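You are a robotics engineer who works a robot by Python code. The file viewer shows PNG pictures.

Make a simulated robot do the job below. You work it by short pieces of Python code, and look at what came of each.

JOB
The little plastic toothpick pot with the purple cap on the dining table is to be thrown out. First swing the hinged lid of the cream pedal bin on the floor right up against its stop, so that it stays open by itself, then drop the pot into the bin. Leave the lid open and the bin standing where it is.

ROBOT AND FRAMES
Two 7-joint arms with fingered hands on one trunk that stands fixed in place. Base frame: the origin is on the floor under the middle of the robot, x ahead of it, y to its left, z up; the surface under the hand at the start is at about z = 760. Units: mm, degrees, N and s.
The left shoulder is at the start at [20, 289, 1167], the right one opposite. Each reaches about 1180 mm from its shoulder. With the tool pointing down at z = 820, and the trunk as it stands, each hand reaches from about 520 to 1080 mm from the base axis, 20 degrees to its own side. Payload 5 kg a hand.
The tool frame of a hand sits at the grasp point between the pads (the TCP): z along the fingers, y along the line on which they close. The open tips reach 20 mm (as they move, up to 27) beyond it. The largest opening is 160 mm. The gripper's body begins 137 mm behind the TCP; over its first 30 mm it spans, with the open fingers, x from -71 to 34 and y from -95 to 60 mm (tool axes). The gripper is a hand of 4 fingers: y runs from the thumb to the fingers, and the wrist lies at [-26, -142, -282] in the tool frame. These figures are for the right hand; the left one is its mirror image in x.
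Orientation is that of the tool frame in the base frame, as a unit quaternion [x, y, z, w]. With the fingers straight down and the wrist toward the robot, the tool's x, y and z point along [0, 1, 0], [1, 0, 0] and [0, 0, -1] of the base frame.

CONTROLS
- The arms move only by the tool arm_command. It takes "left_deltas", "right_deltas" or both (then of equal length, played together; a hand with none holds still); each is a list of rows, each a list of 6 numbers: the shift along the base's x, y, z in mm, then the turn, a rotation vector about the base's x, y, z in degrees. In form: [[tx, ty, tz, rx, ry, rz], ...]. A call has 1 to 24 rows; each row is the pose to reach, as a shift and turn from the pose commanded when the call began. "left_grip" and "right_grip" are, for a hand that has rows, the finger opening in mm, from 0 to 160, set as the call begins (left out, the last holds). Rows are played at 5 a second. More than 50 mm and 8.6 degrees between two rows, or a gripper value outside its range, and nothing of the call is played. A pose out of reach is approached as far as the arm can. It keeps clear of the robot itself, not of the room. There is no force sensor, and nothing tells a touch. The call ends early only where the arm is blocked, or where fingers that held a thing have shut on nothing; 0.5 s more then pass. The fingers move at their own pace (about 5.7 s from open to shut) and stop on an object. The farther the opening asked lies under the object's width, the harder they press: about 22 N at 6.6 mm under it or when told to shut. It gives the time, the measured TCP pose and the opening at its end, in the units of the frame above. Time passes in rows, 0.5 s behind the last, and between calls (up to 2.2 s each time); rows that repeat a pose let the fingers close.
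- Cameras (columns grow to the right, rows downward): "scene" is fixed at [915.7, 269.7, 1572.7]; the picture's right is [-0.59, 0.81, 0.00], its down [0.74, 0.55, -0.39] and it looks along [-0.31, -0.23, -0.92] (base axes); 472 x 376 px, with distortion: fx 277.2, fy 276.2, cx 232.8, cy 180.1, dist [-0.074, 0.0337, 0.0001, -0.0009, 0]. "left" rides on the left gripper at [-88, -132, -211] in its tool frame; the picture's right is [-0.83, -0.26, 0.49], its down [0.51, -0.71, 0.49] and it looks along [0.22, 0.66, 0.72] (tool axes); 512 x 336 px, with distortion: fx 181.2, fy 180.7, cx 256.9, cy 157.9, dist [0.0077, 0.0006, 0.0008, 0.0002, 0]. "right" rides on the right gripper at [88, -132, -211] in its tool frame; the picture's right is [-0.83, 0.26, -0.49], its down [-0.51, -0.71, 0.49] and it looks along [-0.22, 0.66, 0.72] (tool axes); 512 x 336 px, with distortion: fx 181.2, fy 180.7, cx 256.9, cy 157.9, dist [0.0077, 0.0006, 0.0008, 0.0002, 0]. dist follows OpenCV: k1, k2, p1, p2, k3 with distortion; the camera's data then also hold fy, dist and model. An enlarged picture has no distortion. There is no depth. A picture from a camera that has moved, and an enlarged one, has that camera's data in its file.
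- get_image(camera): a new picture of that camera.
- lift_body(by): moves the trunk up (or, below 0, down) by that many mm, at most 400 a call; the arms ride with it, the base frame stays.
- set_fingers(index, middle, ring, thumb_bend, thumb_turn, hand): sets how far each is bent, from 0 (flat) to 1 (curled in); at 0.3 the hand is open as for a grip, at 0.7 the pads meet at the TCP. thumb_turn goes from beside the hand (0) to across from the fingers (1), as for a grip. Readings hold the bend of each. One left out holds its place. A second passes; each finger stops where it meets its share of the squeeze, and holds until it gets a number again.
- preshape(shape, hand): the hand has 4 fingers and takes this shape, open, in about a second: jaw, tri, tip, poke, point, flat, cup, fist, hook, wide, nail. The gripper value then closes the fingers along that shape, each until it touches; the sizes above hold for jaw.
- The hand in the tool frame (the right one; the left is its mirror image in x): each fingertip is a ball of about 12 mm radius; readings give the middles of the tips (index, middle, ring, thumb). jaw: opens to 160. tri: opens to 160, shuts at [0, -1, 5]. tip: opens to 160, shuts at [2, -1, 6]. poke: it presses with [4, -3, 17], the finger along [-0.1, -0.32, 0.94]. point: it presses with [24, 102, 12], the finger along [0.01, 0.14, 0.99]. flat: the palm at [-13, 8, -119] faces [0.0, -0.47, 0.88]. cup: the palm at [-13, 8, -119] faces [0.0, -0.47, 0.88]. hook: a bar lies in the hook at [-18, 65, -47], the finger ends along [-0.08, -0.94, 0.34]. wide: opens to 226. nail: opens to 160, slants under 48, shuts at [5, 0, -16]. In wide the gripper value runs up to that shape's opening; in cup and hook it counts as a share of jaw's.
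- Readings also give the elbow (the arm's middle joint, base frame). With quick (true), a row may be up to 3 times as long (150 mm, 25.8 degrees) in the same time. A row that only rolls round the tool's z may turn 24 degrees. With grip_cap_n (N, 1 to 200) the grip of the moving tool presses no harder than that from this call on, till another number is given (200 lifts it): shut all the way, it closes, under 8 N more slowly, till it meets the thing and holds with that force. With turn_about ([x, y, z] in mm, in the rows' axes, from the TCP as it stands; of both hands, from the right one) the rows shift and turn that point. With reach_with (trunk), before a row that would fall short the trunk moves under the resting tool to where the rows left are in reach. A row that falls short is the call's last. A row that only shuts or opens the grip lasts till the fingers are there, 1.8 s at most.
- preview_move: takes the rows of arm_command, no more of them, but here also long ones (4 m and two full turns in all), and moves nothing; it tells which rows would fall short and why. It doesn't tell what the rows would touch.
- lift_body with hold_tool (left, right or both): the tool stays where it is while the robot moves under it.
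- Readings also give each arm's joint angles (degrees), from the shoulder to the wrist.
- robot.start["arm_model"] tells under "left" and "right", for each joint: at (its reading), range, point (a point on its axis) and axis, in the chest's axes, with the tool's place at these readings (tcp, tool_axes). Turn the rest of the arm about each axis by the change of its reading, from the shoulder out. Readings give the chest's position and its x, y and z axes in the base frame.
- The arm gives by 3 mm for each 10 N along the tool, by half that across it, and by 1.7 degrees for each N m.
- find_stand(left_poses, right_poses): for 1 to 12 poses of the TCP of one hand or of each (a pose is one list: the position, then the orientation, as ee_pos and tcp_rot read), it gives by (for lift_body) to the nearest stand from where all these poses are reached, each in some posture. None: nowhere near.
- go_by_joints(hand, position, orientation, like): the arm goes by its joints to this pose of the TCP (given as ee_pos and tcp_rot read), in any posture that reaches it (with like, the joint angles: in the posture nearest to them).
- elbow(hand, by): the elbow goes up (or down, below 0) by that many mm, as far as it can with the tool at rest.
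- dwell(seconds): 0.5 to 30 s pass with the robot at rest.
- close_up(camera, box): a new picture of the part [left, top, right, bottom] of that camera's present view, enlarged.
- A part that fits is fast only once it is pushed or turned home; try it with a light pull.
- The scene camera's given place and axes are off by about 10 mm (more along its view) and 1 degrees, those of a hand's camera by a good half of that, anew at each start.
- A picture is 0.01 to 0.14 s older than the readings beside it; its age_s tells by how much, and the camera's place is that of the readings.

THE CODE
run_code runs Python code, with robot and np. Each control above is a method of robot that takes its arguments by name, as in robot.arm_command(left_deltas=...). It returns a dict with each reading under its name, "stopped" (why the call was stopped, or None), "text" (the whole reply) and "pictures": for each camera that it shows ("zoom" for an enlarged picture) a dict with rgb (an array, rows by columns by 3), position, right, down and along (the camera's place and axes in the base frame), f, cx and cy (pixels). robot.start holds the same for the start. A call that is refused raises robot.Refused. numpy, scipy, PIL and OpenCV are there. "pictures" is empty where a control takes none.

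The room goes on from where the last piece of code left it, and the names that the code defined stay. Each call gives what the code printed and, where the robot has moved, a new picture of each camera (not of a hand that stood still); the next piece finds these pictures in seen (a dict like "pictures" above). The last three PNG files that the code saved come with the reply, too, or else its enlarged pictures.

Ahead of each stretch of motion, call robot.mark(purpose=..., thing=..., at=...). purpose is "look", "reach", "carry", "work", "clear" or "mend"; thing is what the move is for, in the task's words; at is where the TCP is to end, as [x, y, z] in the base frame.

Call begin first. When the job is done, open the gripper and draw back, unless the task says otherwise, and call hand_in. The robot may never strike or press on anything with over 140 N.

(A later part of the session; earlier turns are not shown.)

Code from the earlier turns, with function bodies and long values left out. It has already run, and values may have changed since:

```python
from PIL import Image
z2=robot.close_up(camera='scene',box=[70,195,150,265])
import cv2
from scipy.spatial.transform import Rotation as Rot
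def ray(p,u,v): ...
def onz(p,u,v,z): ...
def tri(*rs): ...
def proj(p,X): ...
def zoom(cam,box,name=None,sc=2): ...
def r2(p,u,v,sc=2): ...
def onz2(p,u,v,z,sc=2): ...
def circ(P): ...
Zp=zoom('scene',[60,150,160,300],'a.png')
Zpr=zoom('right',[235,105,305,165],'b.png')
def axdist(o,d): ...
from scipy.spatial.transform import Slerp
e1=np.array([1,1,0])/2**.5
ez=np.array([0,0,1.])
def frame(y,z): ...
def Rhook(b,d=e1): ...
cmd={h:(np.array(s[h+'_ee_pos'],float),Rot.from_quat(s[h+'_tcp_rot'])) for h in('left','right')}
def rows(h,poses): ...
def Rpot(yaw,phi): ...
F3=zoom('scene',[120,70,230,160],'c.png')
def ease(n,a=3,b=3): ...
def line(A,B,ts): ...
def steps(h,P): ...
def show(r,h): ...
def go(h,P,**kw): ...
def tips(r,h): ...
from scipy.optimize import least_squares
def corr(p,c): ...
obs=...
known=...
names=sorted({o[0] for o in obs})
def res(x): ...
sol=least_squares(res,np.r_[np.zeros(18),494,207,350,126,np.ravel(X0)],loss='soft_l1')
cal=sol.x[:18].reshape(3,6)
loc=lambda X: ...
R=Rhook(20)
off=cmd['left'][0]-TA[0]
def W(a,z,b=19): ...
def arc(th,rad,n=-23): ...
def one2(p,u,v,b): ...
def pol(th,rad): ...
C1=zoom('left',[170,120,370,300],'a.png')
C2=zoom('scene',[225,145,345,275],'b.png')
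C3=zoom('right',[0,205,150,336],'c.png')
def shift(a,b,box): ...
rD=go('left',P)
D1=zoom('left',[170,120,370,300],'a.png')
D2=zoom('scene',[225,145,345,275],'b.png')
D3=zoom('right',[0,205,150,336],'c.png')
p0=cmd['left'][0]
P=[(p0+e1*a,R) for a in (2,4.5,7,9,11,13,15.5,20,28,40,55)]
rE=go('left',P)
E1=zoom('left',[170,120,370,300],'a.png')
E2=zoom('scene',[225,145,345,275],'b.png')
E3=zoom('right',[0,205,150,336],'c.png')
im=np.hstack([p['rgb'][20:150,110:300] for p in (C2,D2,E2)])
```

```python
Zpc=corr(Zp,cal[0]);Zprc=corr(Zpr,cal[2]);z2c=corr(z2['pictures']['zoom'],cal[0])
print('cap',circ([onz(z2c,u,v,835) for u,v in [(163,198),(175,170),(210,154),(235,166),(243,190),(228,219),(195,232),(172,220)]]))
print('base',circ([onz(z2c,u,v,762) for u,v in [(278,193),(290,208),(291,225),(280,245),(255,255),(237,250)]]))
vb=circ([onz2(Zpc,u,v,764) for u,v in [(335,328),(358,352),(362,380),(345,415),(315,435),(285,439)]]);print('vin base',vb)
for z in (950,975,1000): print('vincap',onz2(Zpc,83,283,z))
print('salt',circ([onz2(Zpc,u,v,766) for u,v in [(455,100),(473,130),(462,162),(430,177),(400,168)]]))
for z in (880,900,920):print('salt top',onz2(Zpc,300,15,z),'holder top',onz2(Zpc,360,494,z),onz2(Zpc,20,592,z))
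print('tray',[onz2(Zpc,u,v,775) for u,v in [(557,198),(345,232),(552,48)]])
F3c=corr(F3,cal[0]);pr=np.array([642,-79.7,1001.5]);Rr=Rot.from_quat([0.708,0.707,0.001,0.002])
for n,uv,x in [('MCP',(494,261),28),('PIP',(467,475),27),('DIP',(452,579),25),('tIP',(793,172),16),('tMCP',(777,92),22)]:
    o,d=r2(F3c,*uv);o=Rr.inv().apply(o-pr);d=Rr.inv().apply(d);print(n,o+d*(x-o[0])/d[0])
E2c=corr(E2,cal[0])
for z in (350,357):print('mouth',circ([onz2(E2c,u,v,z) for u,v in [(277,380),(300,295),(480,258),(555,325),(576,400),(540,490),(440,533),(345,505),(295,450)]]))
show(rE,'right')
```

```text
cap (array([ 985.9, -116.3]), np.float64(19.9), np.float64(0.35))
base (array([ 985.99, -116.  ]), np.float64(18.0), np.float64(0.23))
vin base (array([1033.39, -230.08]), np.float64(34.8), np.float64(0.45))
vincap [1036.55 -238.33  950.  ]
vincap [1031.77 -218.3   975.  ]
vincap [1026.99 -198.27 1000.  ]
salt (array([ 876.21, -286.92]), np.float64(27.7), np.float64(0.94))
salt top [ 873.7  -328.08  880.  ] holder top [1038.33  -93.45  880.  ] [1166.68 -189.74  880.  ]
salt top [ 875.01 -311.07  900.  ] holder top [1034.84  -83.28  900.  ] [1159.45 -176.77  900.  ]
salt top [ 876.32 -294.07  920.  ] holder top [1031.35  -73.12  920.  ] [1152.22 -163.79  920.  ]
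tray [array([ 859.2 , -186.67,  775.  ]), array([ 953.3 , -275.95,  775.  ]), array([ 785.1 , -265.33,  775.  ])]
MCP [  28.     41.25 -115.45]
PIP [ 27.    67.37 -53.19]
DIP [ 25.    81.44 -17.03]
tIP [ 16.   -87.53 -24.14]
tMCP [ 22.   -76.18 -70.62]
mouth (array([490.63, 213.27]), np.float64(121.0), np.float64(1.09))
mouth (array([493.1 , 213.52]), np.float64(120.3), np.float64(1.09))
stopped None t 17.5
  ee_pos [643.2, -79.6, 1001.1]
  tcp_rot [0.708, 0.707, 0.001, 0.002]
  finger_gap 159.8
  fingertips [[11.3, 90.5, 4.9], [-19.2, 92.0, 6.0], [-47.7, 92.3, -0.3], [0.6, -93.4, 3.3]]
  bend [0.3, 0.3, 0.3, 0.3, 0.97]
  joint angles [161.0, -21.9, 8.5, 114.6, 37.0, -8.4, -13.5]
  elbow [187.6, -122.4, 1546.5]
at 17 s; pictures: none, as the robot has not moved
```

```python
def bez(cp,ts):
    cp=np.array(cp,float);n=len(cp)-1
    from math import comb
    f=lambda t:sum(comb(n,i)*t**i*(1-t)**(n-i)*cp[i] for i in range(n+1))
    tt=np.linspace(0,1,300);X=np.array([f(t) for t in tt]);L=np.r_[0,np.cumsum(np.linalg.norm(np.diff(X,axis=0),axis=1))]
    return [f(np.interp(t*L[-1],L,tt)) for t in ts]
p0,Rl=cmd['left']
park=np.array([480,490,700.])
robot.mark(purpose='clear',thing='hinged lid of the cream pedal bin',at=park.tolist())
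rF=go('left',[(p,Rl) for p in bez([p0,p0+e1*110+ez*50,park],ease(13,2,3))])
G=np.array([986,-116,812.]);RG=Rpot(-80,33);zt=RG.apply([0,0,1.])
pre=G-zt*75
p0,R0=cmd['right'];ts=ease(16,3,4)
sl=Slerp([0,1],Rot.concatenate([R0,RG]))
P=[(p,sl(min(1,t))) for p,t in zip(bez([p0,pre-zt*130,pre],ts),ts)]
robot.mark(purpose='reach',thing='toothpick pot with the purple cap',at=G.tolist())
rG=go('right',P,right_grip=72)
print(tips(rG,'right'))
G1=zoom('right',[190,130,340,270],'a.png')
G2=zoom('scene',[50,170,170,290],'b.png')
G3=zoom('scene',[225,145,345,275],'c.png')
print('lid',shift(E2,G3,(130,52,156,84)))
```

```text
steps 13 (np.float64(39.406881820804394), np.float64(0.0)) aim [480. 490. 700.]
stopped None t 21.3
  ee_pos [482.4, 490.4, 697.0]
  tcp_rot [0.377, 0.91, -0.161, -0.066]
  finger_gap 39.7
  fingertips [[-13.6, 53.5, -26.2], [18.5, 59.1, -16.0], [50.5, 51.2, -25.7], [-80.2, 77.1, -66.2]]
  bend [0.59, 0.52, 0.57, 0.34, 0.13]
  joint angles [131.5, 20.5, -13.6, 121.4, 45.4, 13.1, -25.8]
  elbow [353.1, 456.5, 1416.8]
steps 16 (np.float64(27.68278071732174), np.float64(6.8324276501501595)) aim [ 945.77 -123.09  874.9 ]
stopped None t 26.2
  ee_pos [949.1, -124.2, 872.5]
  tcp_rot [0.955, 0.086, 0.283, -0.025]
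  finger_gap 71.5
  fingertips [[10.5, 47.0, 5.4], [-19.4, 49.4, 6.2], [-48.4, 49.5, -0.7], [0.3, -49.7, 5.2]]
  bend [0.52, 0.52, 0.52, 0.53, 1.0]
  joint angles [113.9, -17.0, 10.3, 59.6, -65.5, -49.3, 154.2]
  elbow [423.0, -153.1, 1310.4]
[[ 969.04 -168.35  873.74]
 [ 945.23 -175.12  856.78]
 [ 917.62 -180.24  846.77]
 [ 943.27  -74.75  868.26]]
lid (0.0, 0.0, 0.98)
at 26 s; pictures: scene, right, left, a.png, b.png, c.png
```

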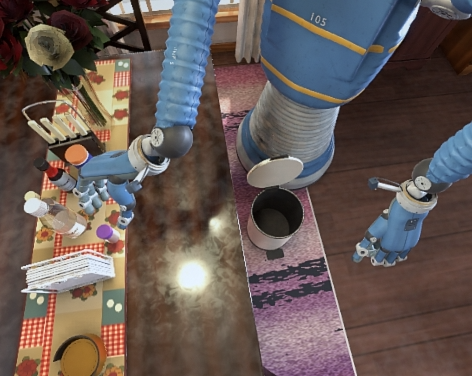

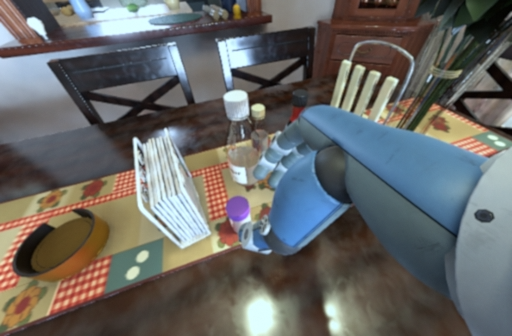

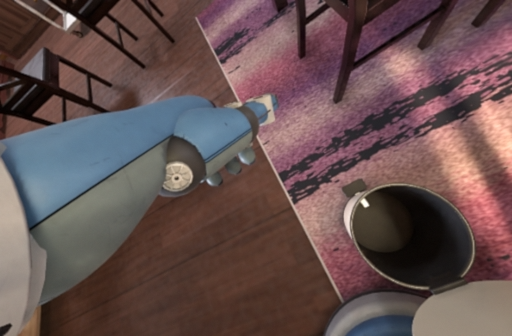

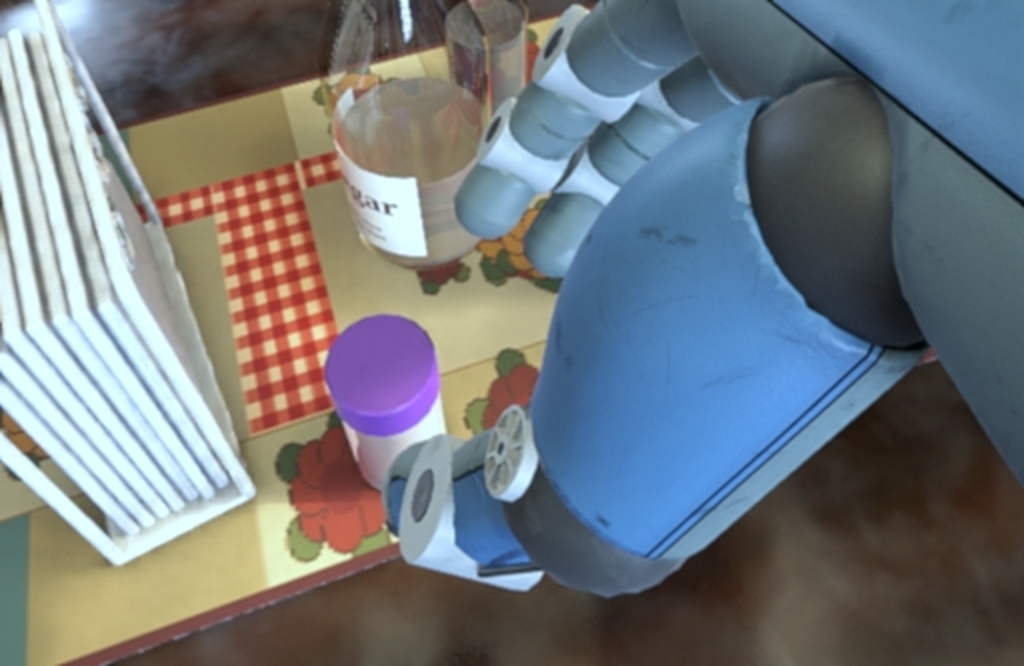

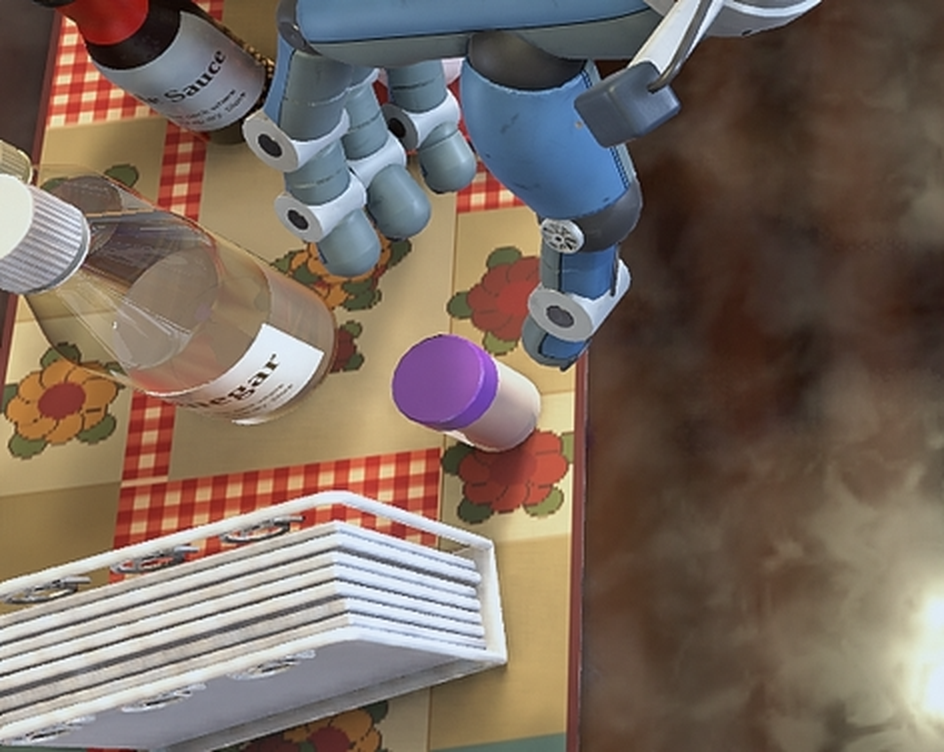

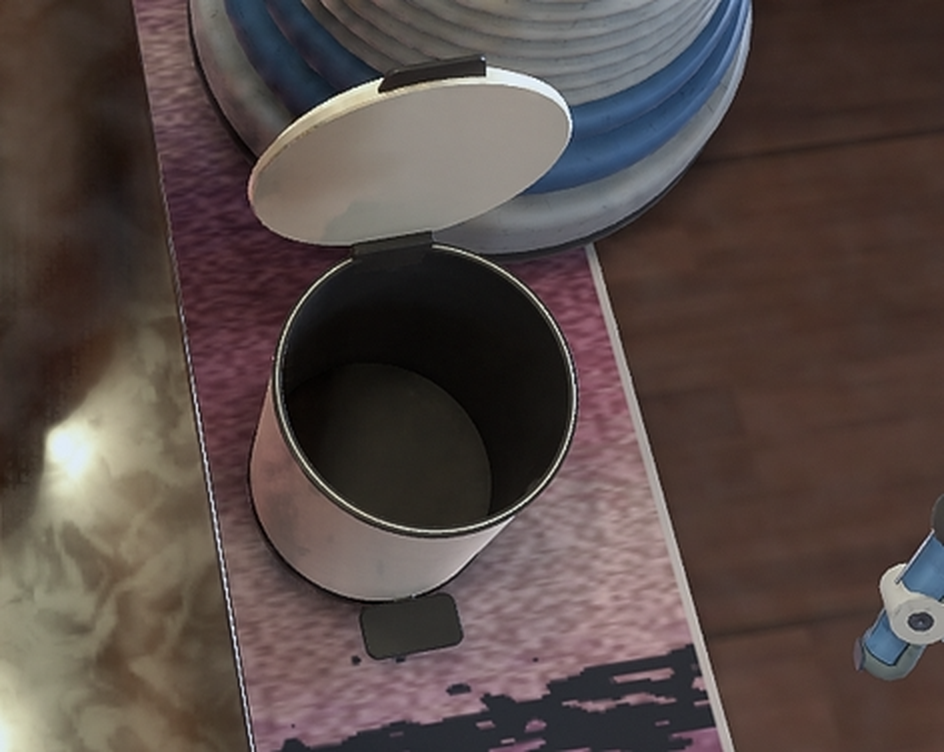

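```python
G1c=corr(G1,cal[2]);G2c=corr(G2,cal[0]);TG=tips(rG,'right')
print('cap',tri(r2(G1c,381,364),r2(G2c,439,378)))
print('idx',tri(r2(G1c,489,204),r2(G2c,352,248)),TG[0])
print('mid',tri(r2(G1c,557,245),r2(G2c,403,212)),TG[1])
print('thumb',tri(r2(G1c,425,485),r2(G2c,551,337)),TG[3])
print(robot.preview_move(right_deltas=[[0]*6])['text'])
M=np.array([493,213.5,0])
def Rdrop(yaw,b,phi=0):
    d=np.array([np.cos(np.radians(yaw)),np.sin(np.radians(yaw)),0])
    return Rhook(b,d)*Rot.from_rotvec([0,phi,0],degrees=True)
print((Rdrop(-80,0,33)*RG.inv()).magnitude())
for yaw,b,phi in [(-45,15,0),(-45,25,0),(-80,20,0),(-80,20,10),(-60,20,10),(-20,20,0),(0,20,0),(0,15,-10),(20,20,0),(45,20,0)]:
  for z in (390,430):
    Rd=Rdrop(yaw,b,phi);D=M+ez*z
    w=D+Rd.apply([-26,-142,-282]);cam=D+Rd.apply([88,-132,-211])
    P=[(G,RG),(G+[-25,10,70],RG),(M+e1*30+ez*860,Rd),(M+e1*20+ez*640,Rd),(D,Rd)]
    print(yaw,b,phi,z,'wrist',loc(w),round(np.linalg.norm(w-[20,-289,1167])),'cam',loc(cam),robot.preview_move(right_deltas=rows('right',P))['text'].split('\n')[0][:200])
```

```text
cap (array([ 984.74, -111.72,  845.83]), [0.9387230570032846, 0.9387230570032092])
idx (array([ 963.82, -157.45,  890.28]), [0.15114827454751442, 0.15114827454773105]) [ 969.04 -168.35  873.74]
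mid (array([ 940.83, -159.17,  878.53]), [0.2810128698040397, 0.2810128698040655]) [ 945.23 -175.12  856.78]
thumb (array([943.14, -71.31, 878.42]), [1.8423219180298944, 1.8423219180298713]) [943.27 -74.75 868.26]
every row is in reach
right fingertips at the last pose, as now bent (base frame): [[968.0, -171.0, 872.0], [944.0, -176.0, 856.0], [917.0, -181.0, 846.0], [942.0, -76.0, 868.0]]
1.110392418291882e-16
-45 15 0 390 wrist [-26.27 -67.32 699.14] 817 cam [ 87.73 -76.04 627.97] every row is in reach
-45 15 0 430 wrist [-26.27 -67.32 739.14] 794 cam [ 87.73 -76.04 667.97] every row is in reach
-45 25 0 390 wrist [-26.27 -12.66 705.59] 809 cam [ 87.73 -33.61 637.02] every row is in reach
-45 25 0 430 wrist [-26.27 -12.66 745.59] 787 cam [ 87.73 -33.61 677.02] every row is in reach
-80 20 0 390 wrist [ -0.36 -48.36 703.56] 834 cam [101.57   4.84 633.42] every row is in reach
-80 20 0 430 wrist [ -0.36 -48.36 743.56] 812 cam [101.57   4.84 673.42] every row is in reach
-80 20 10 390 wrist [-38.42 -78.68 695.29] 810 cam [ 68.09 -13.56 644.77] right hand would fall short: row 4, 5 (row 4: joint 2, 7 at its end (1 is at the shoulder); short by 200.0 mm and 1.0 degrees; another posture of the arm reaches the last pose; with reach_with the rob
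-80 20 10 430 wrist [-38.42 -78.68 735.29] 788 cam [ 68.09 -13.56 684.77] right hand would fall short: row 4, 5 (row 4: joint 2, 7 at its end (1 is at the shoulder); short by 200.0 mm and 1.0 degrees; another posture of the arm reaches the last pose; with reach_with the rob
-60 20 10 390 wrist [-61.95 -61.08 695.29] 789 cam [ 60.4  -36.31 644.77] every row is in reach
-60 20 10 430 wrist [-61.95 -61.08 735.29] 766 cam [ 60.4  -36.31 684.77] every row is in reach
-20 20 0 390 wrist [-39.47 -25.68 703.56] 800 cam [ 57.56 -87.35 633.42] every row is in reach
-20 20 0 430 wrist [-39.47 -25.68 743.56] 777 cam [ 57.56 -87.35 673.42] every row is in reach
0 20 0 390 wrist [-44.81 -10.91 703.56] 795 cam [  25.27 -102.05  633.42] every row is in reach
0 20 0 430 wrist [-44.81 -10.91 743.56] 772 cam [  25.27 -102.05  673.42] every row is in reach
0 15 -10 390 wrist [-29.09 -65.   699.37] 814 cam [  31.99 -145.26  610.12] every row is in reach
0 15 -10 430 wrist [-29.09 -65.   739.37] 792 cam [  31.99 -145.26  650.12] every row is in reach
20 20 0 390 wrist [-44.78   4.79 703.56] 795 cam [ -10.1  -104.82  633.42] every row is in reach
20 20 0 430 wrist [-44.78   4.79 743.56] 772 cam [ -10.1  -104.82  673.42] every row is in reach
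45 20 0 390 wrist [-37.26  22.86 703.56] 801 cam [-52.15 -91.14 633.42] every row is in reach
45 20 0 430 wrist [-37.26  22.86 743.56] 778 cam [-52.15 -91.14 673.42] every row is in reach
at 26 s; pictures: scene
```

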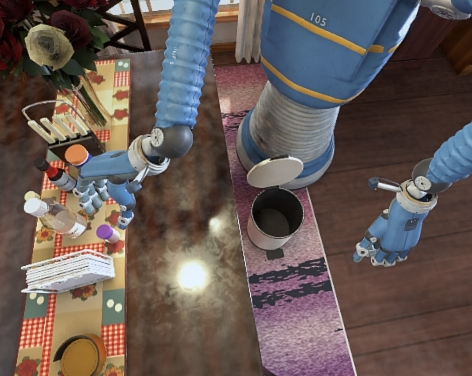

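```python
TG=(TG+np.array([[968.0, -171.0, 872.0], [944.0, -176.0, 856.0], [917.0, -181.0, 846.0], [942.0, -76.0, 868.0]]))/2
print(proj(G1c,TG)*2+.5,proj(G2c,TG)*2+.5, proj(G1c,[986,-116,835])*2+.5)
obs+=[('cap','r',G1,381,364),('hc1','r',G1,255,494),('hc2','r',G1,117,565)]
known+=[(TG[0],'r',G1,489,204),(TG[1],'r',G1,557,245),(TG[0],'s',G2,352,248),(TG[1],'s',G2,403,212),(TG[2],'s',G2,449,167),(TG[3],'s',G2,551,337)]
sol2=least_squares(res,sol.x,loss='soft_l1')
cal2=sol2.x[:18].reshape(3,6);print(cal2,sol2.x[18:22],sol2.cost)
PP2=dict(zip(names,sol2.x[22:].reshape(-1,3)));print(PP2['cap'],PP2['hc1'],PP2['hc2'])
z2c=corr(z2['pictures']['zoom'],cal2[0])
print('cap',circ([onz(z2c,u,v,PP2['cap'][2]) for u,v in [(163,198),(175,170),(210,154),(235,166),(243,190),(228,219),(195,232),(172,220)]]))
print('base',circ([onz(z2c,u,v,762) for u,v in [(278,193),(290,208),(291,225),(280,245),(255,255),(237,250)]]))
print(np.linalg.norm(sol2.fun[18:18+3*(len(obs)+len(known))].reshape(-1,3),axis=1))
```

```text
[[493.56 205.72]
 [563.4  243.44]
 [639.7  274.01]
 [438.   494.03]] [[343.39 252.56]
 [393.39 213.95]
 [441.05 168.32]
 [549.22 335.96]] [[387.54 370.64]]
[[-12.9   -2.62   5.26   0.71   0.56  -0.12]
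 [ -6.88   1.04   0.23   0.36   0.13  -0.27]
 [  2.36  -5.77  -7.65   0.11  -0.21  -0.01]] [495.68 210.48 365.92 124.84] 17.01869573617548
[ 987.93 -117.03  835.05] [1032.44  -76.28  765.53] [1066.85  -33.43  763.16]
cap (array([ 988.01, -117.41]), np.float64(19.9), np.float64(0.36))
base (array([ 988.09, -117.08]), np.float64(18.0), np.float64(0.23))
[0.28 0.45 0.23 0.21 0.57 0.37 0.31 0.18 0.37 0.29 0.18 0.14 1.7  0.57
 0.54 0.22 0.18 0.19 0.42 0.84 0.23 0.24 0.36 0.52 0.64 0.22 0.71 0.21
 0.18 0.87 0.81 0.31 1.16 0.68 1.5  1.11 0.9  1.18 1.45 0.47 1.01 0.81
 0.84 0.55 0.99]
at 26 s; pictures: none, as the robot has not moved
```

```python
G=np.array([985,-116.5,812.])
robot.mark(purpose='reach',thing='toothpick pot with the purple cap',at=G.tolist())
rH=go('right',line(cmd['right'],(G,RG),ease(6,1,2)))
print(tips(rH,'right'))
if rH['stopped'] is None and np.linalg.norm(np.array(rH['right_ee_pos'])[:2]-[988,-117])<5:
    rI=go('right',[cmd['right']],right_grip=0,grip_cap_n=12)
H1=zoom('right',[190,130,340,270],'a.png')
H2=zoom('scene',[50,170,170,290],'b.png')
```

```text
steps 6 (np.float64(16.538323799049785), np.float64(5.015128762076369e-15)) aim [ 985.  -116.5  812. ]
stopped None t 28.0
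  ee_pos [987.1, -118.2, 809.0]
  tcp_rot [0.955, 0.086, 0.283, -0.025]
  finger_gap 71.5
  fingertips [[10.5, 47.0, 5.4], [-19.4, 49.4, 6.2], [-48.4, 49.5, -0.7], [0.3, -49.7, 5.2]]
  bend [0.52, 0.52, 0.52, 0.53, 1.0]
  joint angles [101.0, -17.3, 8.2, 42.5, -64.3, -51.7, 148.6]
  elbow [445.3, -149.7, 1214.5]
[[1007.04 -162.35  810.24]
 [ 983.23 -169.12  793.28]
 [ 955.62 -174.24  783.27]
 [ 981.27  -68.75  804.76]]
steps 1 (np.float64(0.0), np.float64(0.0)) aim [ 985.  -116.5  812. ]
stopped None t 30.2
  ee_pos [986.9, -118.4, 808.9]
  tcp_rot [0.955, 0.085, 0.283, -0.026]
  finger_gap 29.8
  fingertips [[10.8, 26.3, 5.9], [-19.5, 24.4, 5.9], [-48.5, 20.7, -0.1], [-0.2, -29.8, 5.3]]
  bend [0.63, 0.64, 0.66, 0.62, 1.0]
  joint angles [101.0, -17.3, 8.2, 42.6, -64.4, -51.6, 148.8]
  elbow [444.1, -150.6, 1214.5]
at 30 s; pictures: scene, right, a.png, b.png
```

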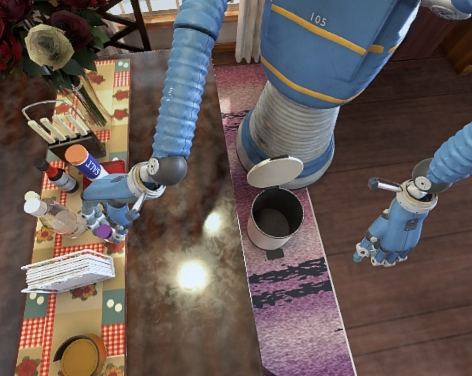

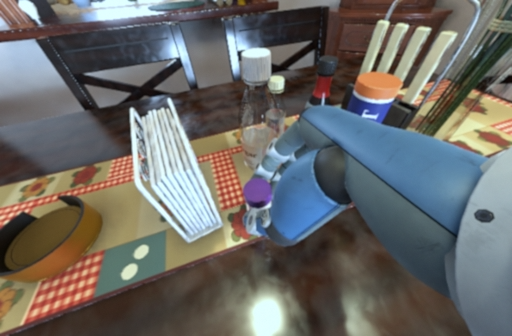

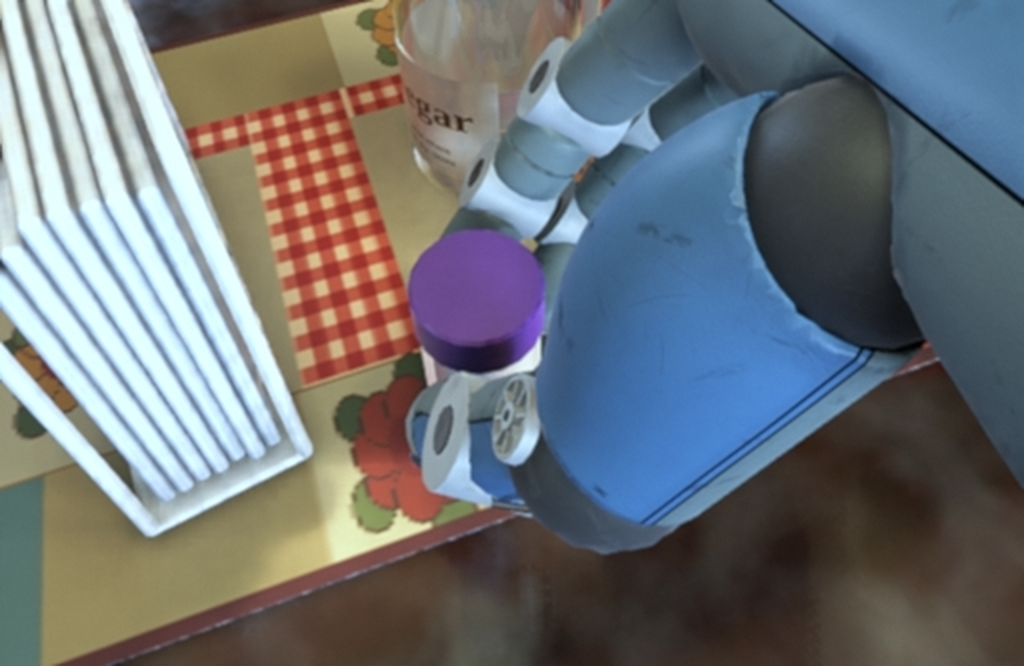

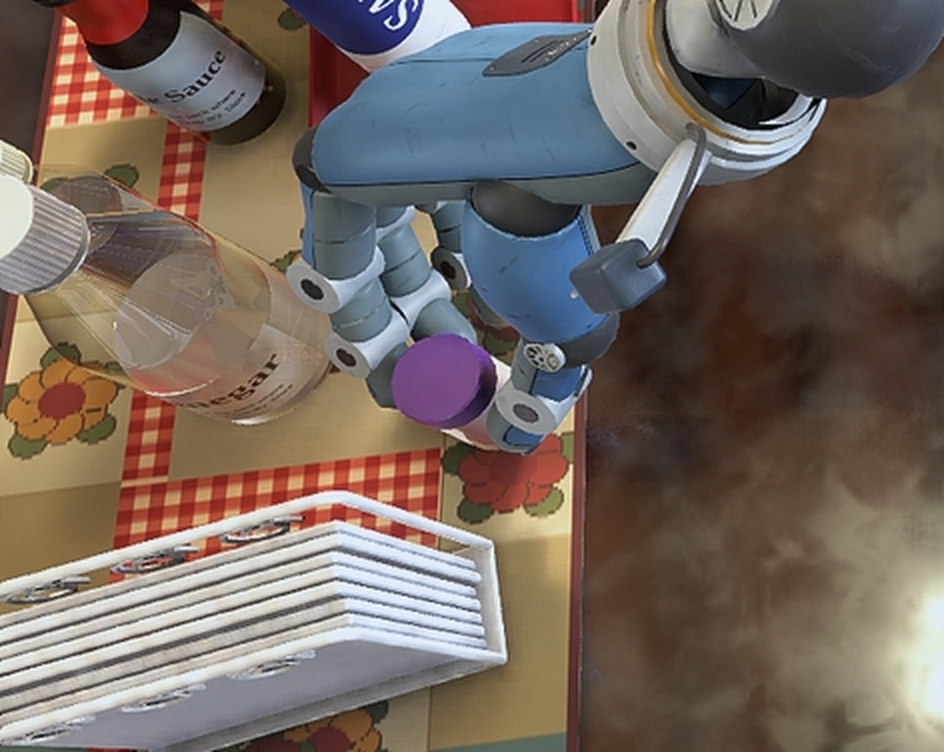

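```python
up=G+np.array([-28,14,72.])
robot.mark(purpose='carry',thing='toothpick pot with the purple cap',at=[501,222,395])
rJ=go('right',[(p,RG) for p in bez([G,G+ez*45,up],ease(5,2,1))])
J1=zoom('right',[190,130,340,270],'a.png')
J2=zoom('scene',[50,170,170,290],'b.png')
print('cap in hand',shift(H1,J1,(208,118,268,182)))
Rd=Rdrop(-45,20,0);D=M+e1*12+ez*395
ts=ease(24,2,5)
pp=bez([up,W(70,930,250),W(30,1000,-40),W(14,800,-10),D],ts)
sl=Slerp([0,1],Rot.concatenate([RG,Rd]))
sm=lambda t:(lambda u:u*u*(3-2*u))(min(1,max(0,t)))
PC=[(p,sl(sm(t/0.72))) for p,t in zip(pp,ts)]
body=np.array([[x,y,z] for x in(-80,39) for y,z in[(55,18),(80,-55),(65,-115),(-60,10),(-100,-137)]]+[[-40,0,60],[88,-132,-211],[-26,-142,-282]])
for p,Rr_ in PC:
    B=np.array([loc(q) for q in p+Rr_.apply(body)])
    dt=np.hypot(np.maximum(0,210-B[:,1]),np.maximum(0,np.maximum(B[:,2]-762,660-B[:,2])))
    print(loc(p),'table',dt.min().round(),'min e1 low',B[B[:,2]<660,0].min().round() if (B[:,2]<660).any() else None,'wrist',B[-1])
print(steps('right',PC),robot.preview_move(right_deltas=rows('right',PC))['text'])
```

```text
steps 5 (np.float64(23.125923567043998), np.float64(0.0)) aim [ 957.  -102.5  884. ]
stopped None t 31.8
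  ee_pos [958.6, -105.7, 879.9]
  tcp_rot [0.955, 0.084, 0.284, -0.025]
  finger_gap 28.4
  fingertips [[11.3, 27.5, 6.8], [-19.3, 25.4, 6.5], [-48.5, 20.7, -0.1], [-0.2, -29.8, 5.3]]
  bend [0.62, 0.64, 0.66, 0.62, 1.0]
  joint angles [112.3, -17.7, 11.2, 54.7, -64.1, -52.0, 151.4]
  elbow [423.5, -145.3, 1295.9]
cap in hand (0.75, -0.75, 0.88)
[102.53 532.43 886.49] table 52.0 min e1 low None wrist [  40.23  315.74 1109.04]
[ 98.8  500.51 891.57] table 57.0 min e1 low None wrist [  35.94  285.63 1115.71]
[ 93.08 452.65 899.24] table 65.0 min e1 low None wrist [  28.6   243.63 1128.41]
[ 87.2  404.77 906.67] table 73.0 min e1 low None wrist [  20.69  205.03 1143.41]
[ 81.13 356.81 913.41] table 80.0 min e1 low None wrist [  12.82  169.44 1159.56]
[ 74.83 308.73 918.95] table 86.0 min e1 low None wrist [   5.62  136.36 1175.58]
[ 68.26 260.51 922.54] table 91.0 min e1 low None wrist [  -0.44  105.21 1189.98]
[ 61.36 212.21 923.1 ] table 93.0 min e1 low None wrist [  -5.11   75.36 1200.98]
[ 54.08 164.16 918.9 ] table 109.0 min e1 low None wrist [  -8.36   46.31 1206.26]
[ 46.43 117.48 907.2 ] table 120.0 min e1 low None wrist [ -10.39   18.31 1202.66]
[ 38.75  75.12 884.57] table 125.0 min e1 low None wrist [ -11.33   -6.57 1186.54]
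[ 31.8   41.83 849.86] table 130.0 min e1 low None wrist [ -11.09  -24.38 1156.68]
[ 26.29  19.74 806.83] table 121.0 min e1 low None wrist [  -9.76  -33.69 1117.  ]
[ 22.19   6.58 760.06] table 112.0 min e1 low None wrist [  -8.25  -37.38 1072.32]
[ 19.16  -0.77 711.93] table 116.0 min e1 low -21.0 wrist [  -7.72  -39.12 1025.25]
[ 16.9   -4.51 663.32] table 114.0 min e1 low -63.0 wrist [ -9.1  -41.5  976.88]
[ 15.21  -6.02 614.57] table 116.0 min e1 low -65.0 wrist [-10.79 -43.   928.13]
[ 13.94  -6.17 565.78] table 116.0 min e1 low -66.0 wrist [-12.06 -43.16 879.34]
[ 13.01  -5.56 516.99] table 129.0 min e1 low -67.0 wrist [-12.99 -42.54 830.55]
[ 12.43  -4.77 476.33] table 150.0 min e1 low -68.0 wrist [-13.57 -41.75 789.89]
[ 12.09  -4.08 443.8 ] table 173.0 min e1 low -68.0 wrist [-13.91 -41.07 757.36]
[ 11.89  -3.59 419.4 ] table 192.0 min e1 low -68.0 wrist [-14.11 -40.58 732.96]
[ 11.78  -3.29 403.14] table 205.0 min e1 low -68.0 wrist [-14.22 -40.27 716.7 ]
[ 11.73  -3.14 395.  ] table 212.0 min e1 low -68.0 wrist [-14.27 -40.13 708.56]
(np.float64(48.809755908357396), np.float64(5.6118170830609)) every row is in reach
right fingertips at the last pose, as now bent (base frame): [[528.0, 211.0, 376.0], [505.0, 191.0, 378.0], [484.0, 172.0, 385.0], [483.0, 241.0, 398.0]]
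at 32 s; pictures: scene, right, a.png, b.png
```

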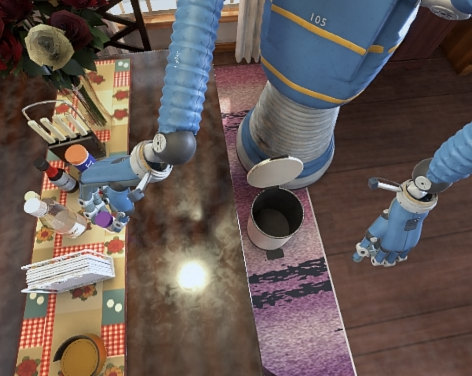

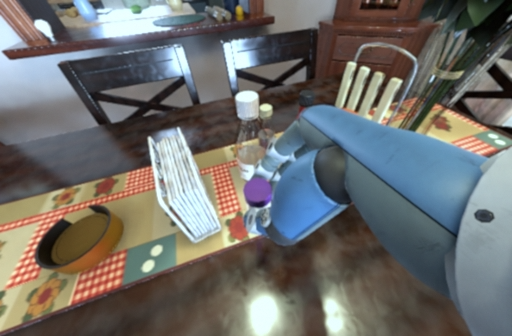

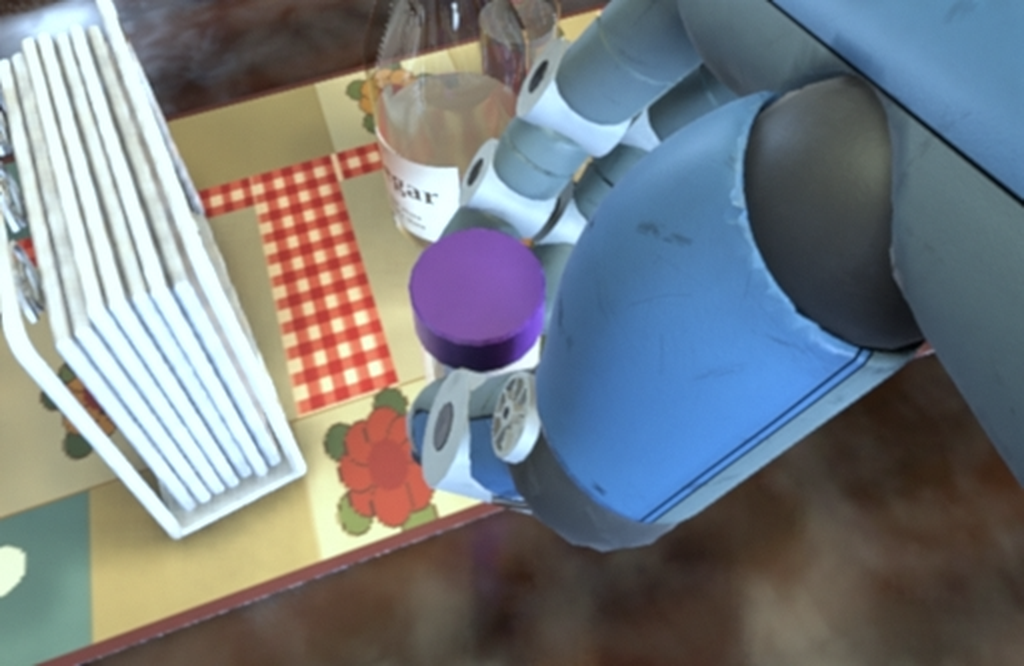

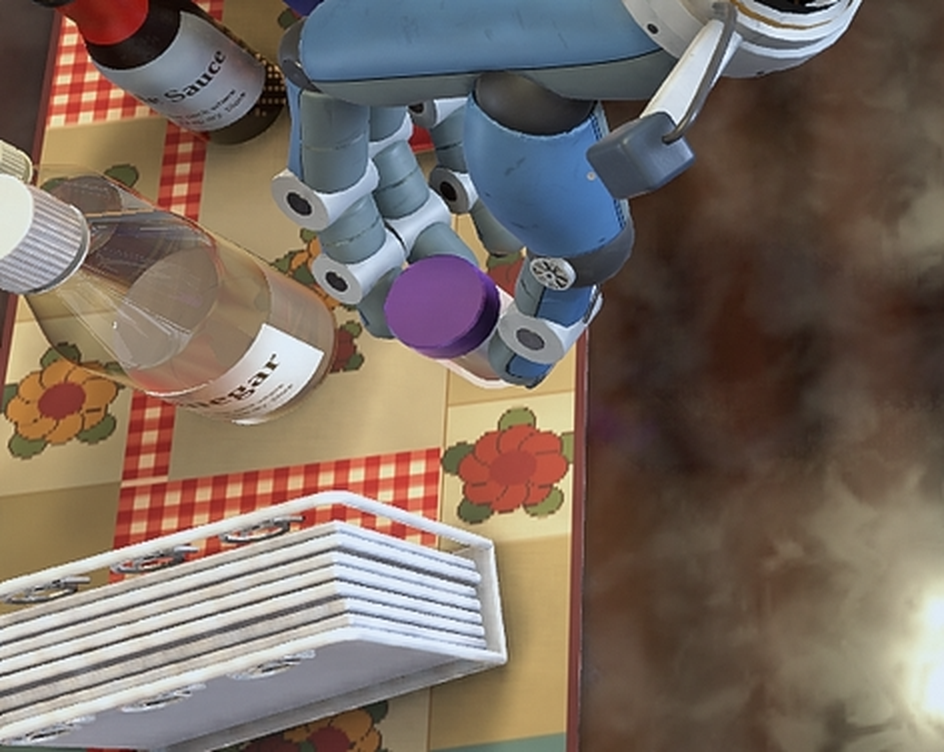

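```python
lcam=np.array(rJ['left_ee_pos'])+Rot.from_quat(rJ['left_tcp_rot']).apply([-88,-132,-211])
Rd=Rdrop(-58,23,0);D=M+e1*10+ez*395
pp=bez([up,W(70,930,250),W(30,1000,-20),W(14,800,5),D],ts)
sl=Slerp([0,1],Rot.concatenate([RG,Rd]))
PC=[(p,sl(sm(t/0.72))) for p,t in zip(pp,ts)]
dc=min(np.linalg.norm(p+q.apply([88,-132,-211])-lcam) for p,q in PC)
print('camera gap',dc)
assert dc>95
robot.mark(purpose='carry',thing='toothpick pot with the purple cap',at=D.tolist())
rK=go('right',PC)
print([loc(t) for t in tips(rK,'right')])
K1=zoom('left',[320,170,512,336],'a.png')
K2=zoom('scene',[225,145,345,275],'b.png')
```

```text
camera gap 109.8369770182135
steps 24 (np.float64(48.279813952828874), np.float64(4.9273072398880675)) aim [500.07 220.57 395.  ]
stopped None t 37.2
  ee_pos [503.5, 217.5, 392.6]
  tcp_rot [0.942, 0.27, -0.053, -0.195]
  finger_gap 26.9
  fingertips [[10.8, 25.9, 6.4], [-19.3, 25.4, 6.5], [-48.5, 20.7, -0.1], [-1.0, -31.3, 4.9]]
  bend [0.63, 0.64, 0.66, 0.62, 1.0]
  joint angles [61.5, -21.0, 52.5, 46.7, -104.3, -63.0, 141.5]
  elbow [365.4, -101.0, 954.0]
[array([ 15.78,  24.62, 376.54]), array([-13.43,  17.32, 376.48]), array([-41.53,   9.04, 384.24]), array([ 15.91, -28.67, 400.48])]
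at 37 s; pictures: scene, right, a.png, b.png
```

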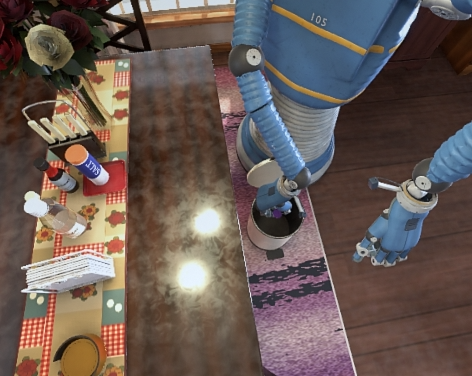

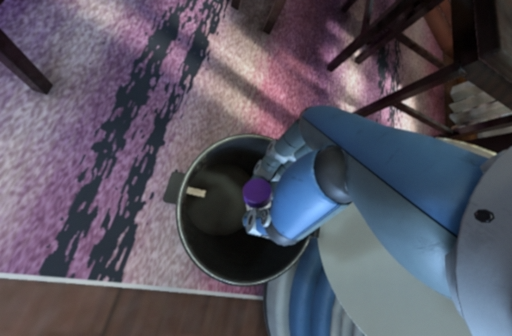

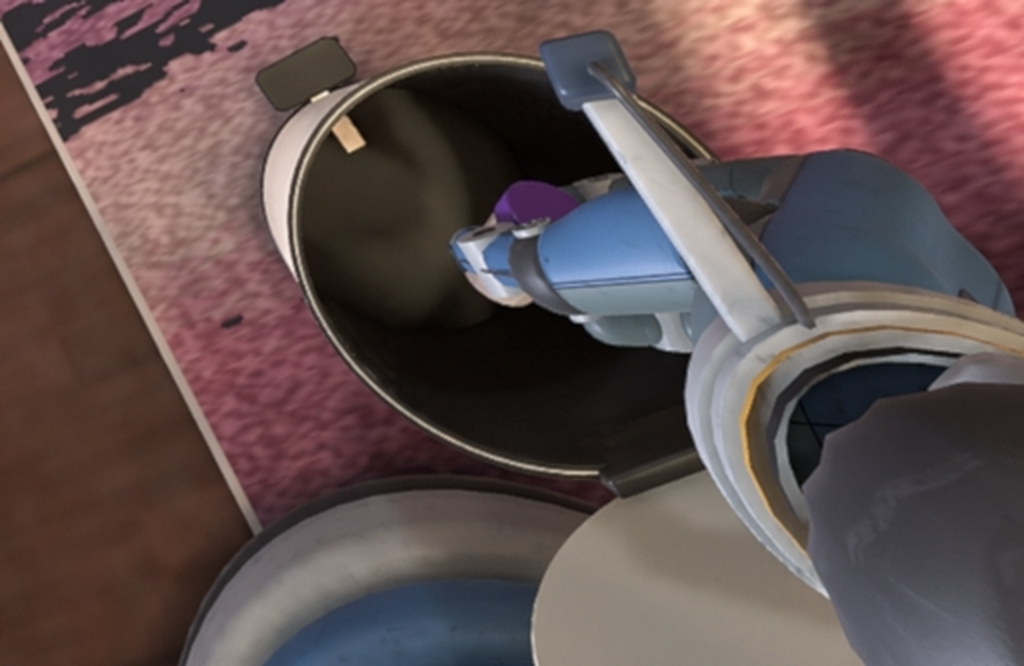

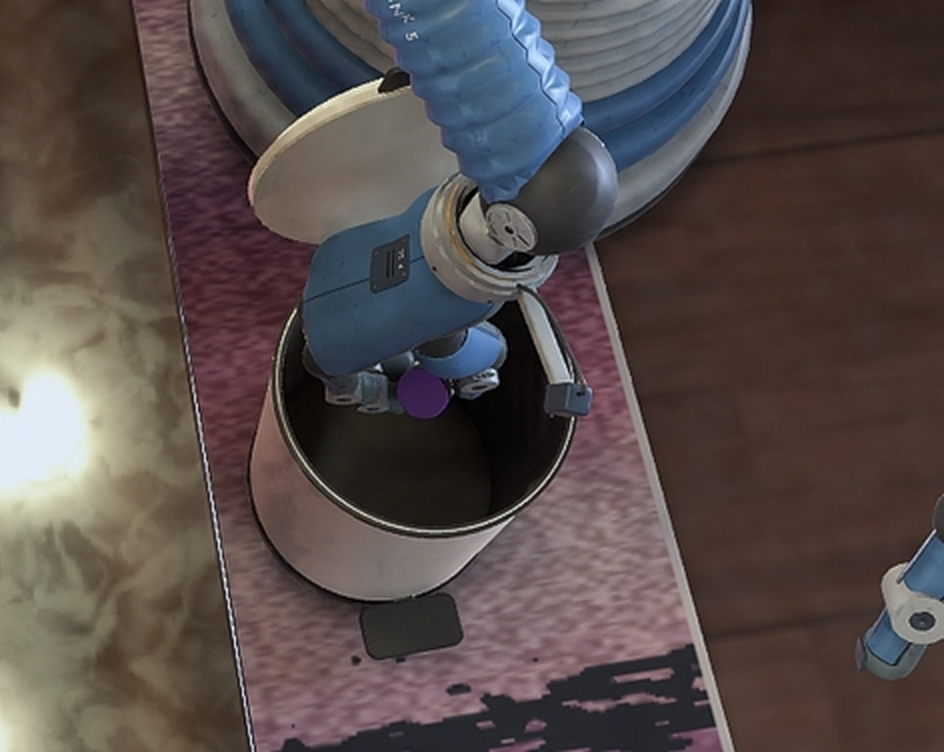

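```python
robot.mark(purpose='clear',thing='toothpick pot with the purple cap',at=D.tolist())
rL=go('right',[cmd['right']],right_grip=75)
M1=zoom('right',[160,120,340,295],'a.png')
M2=zoom('scene',[225,145,345,275],'b.png')
```

```text
steps 1 (np.float64(0.0), np.float64(0.0)) aim [500.07 220.57 395.  ]
stopped None t 39.3
  ee_pos [503.7, 217.5, 392.4]
  tcp_rot [0.942, 0.27, -0.053, -0.194]
  finger_gap 73.4
  fingertips [[10.9, 50.7, 7.1], [-20.2, 50.2, 5.9], [-48.0, 49.7, -0.2], [-0.6, -50.8, 4.2]]
  bend [0.51, 0.51, 0.51, 0.52, 1.0]
  joint angles [61.5, -21.0, 52.4, 46.7, -104.3, -63.0, 141.6]
  elbow [366.3, -103.6, 952.7]
at 39 s; pictures: scene, right, a.png, b.png
```

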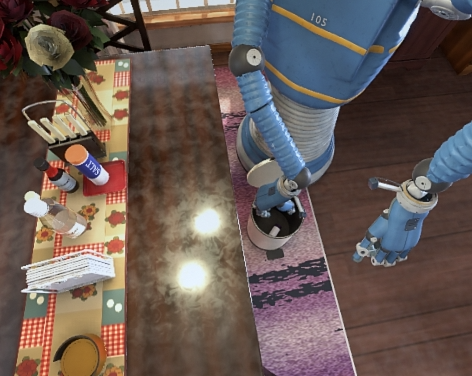

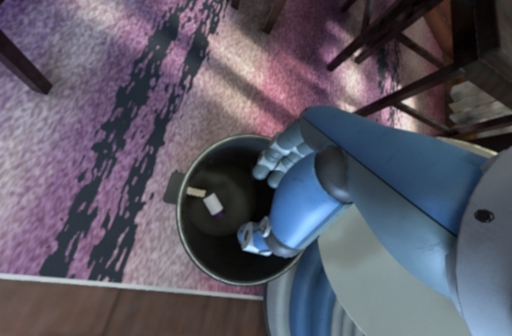

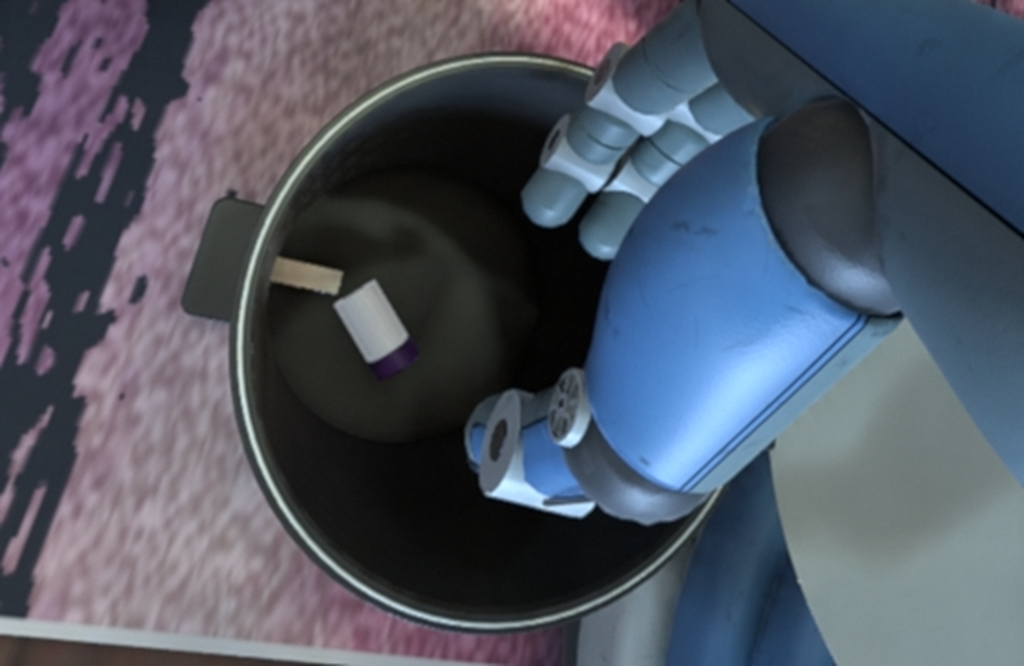

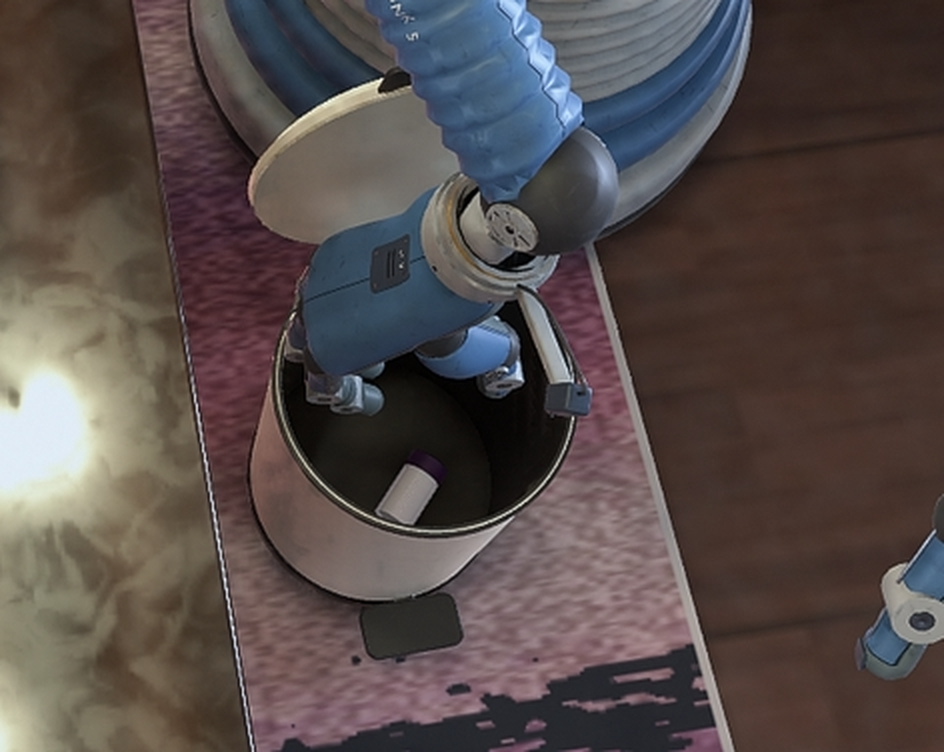

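```python
end=W(35,880,70)
P=[(p,Rd) for p in bez([D,W(14,760,0),end],ease(15,3,4))]
robot.mark(purpose='clear',thing='cream pedal bin',at=end.tolist())
rN=go('right',P)
N1=zoom('scene',[225,145,345,275],'a.png')
N2=zoom('left',[320,170,512,336],'b.png')
N3=zoom('scene',[60,150,160,300],'c.png')
print('lid',shift(E2,N1,(130,52,156,84)),'rim',shift(E2,N1,(165,245,240,275)))
print('lid seen by left',shift(K1,N2,(258,235,335,320)))
for n,b in dict(vin=(15,110,180,220),holder=(15,245,250,355),salt=(150,12,280,115),sauce=(40,15,160,108)).items():print(n,shift(Zp,N3,b))
```

```text
steps 15 (np.float64(43.08954420726551), np.float64(1.3694517989093848e-14)) aim [569.66 186.72 880.  ]
stopped None t 42.8
  ee_pos [570.9, 183.7, 877.1]
  tcp_rot [0.942, 0.27, -0.053, -0.195]
  finger_gap 73.5
  fingertips [[10.9, 50.7, 7.1], [-20.2, 50.2, 5.9], [-48.2, 49.8, 0.7], [-0.6, -50.8, 4.2]]
  bend [0.51, 0.51, 0.51, 0.52, 1.0]
  joint angles [103.0, -3.8, 77.7, 81.7, -83.8, -89.3, 141.6]
  elbow [454.2, -228.8, 1258.7]
lid (10.0, 0.75, 0.4) rim (0.0, 0.0, 0.67)
lid seen by left (0.0, 0.0, 0.98)
vin (0.0, 0.0, 0.98)
holder (0.0, 0.0, 0.98)
salt (0.0, 0.0, 1.0)
sauce (0.0, 0.0, 0.99)
at 43 s; pictures: scene, right, a.png, b.png, c.png
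```

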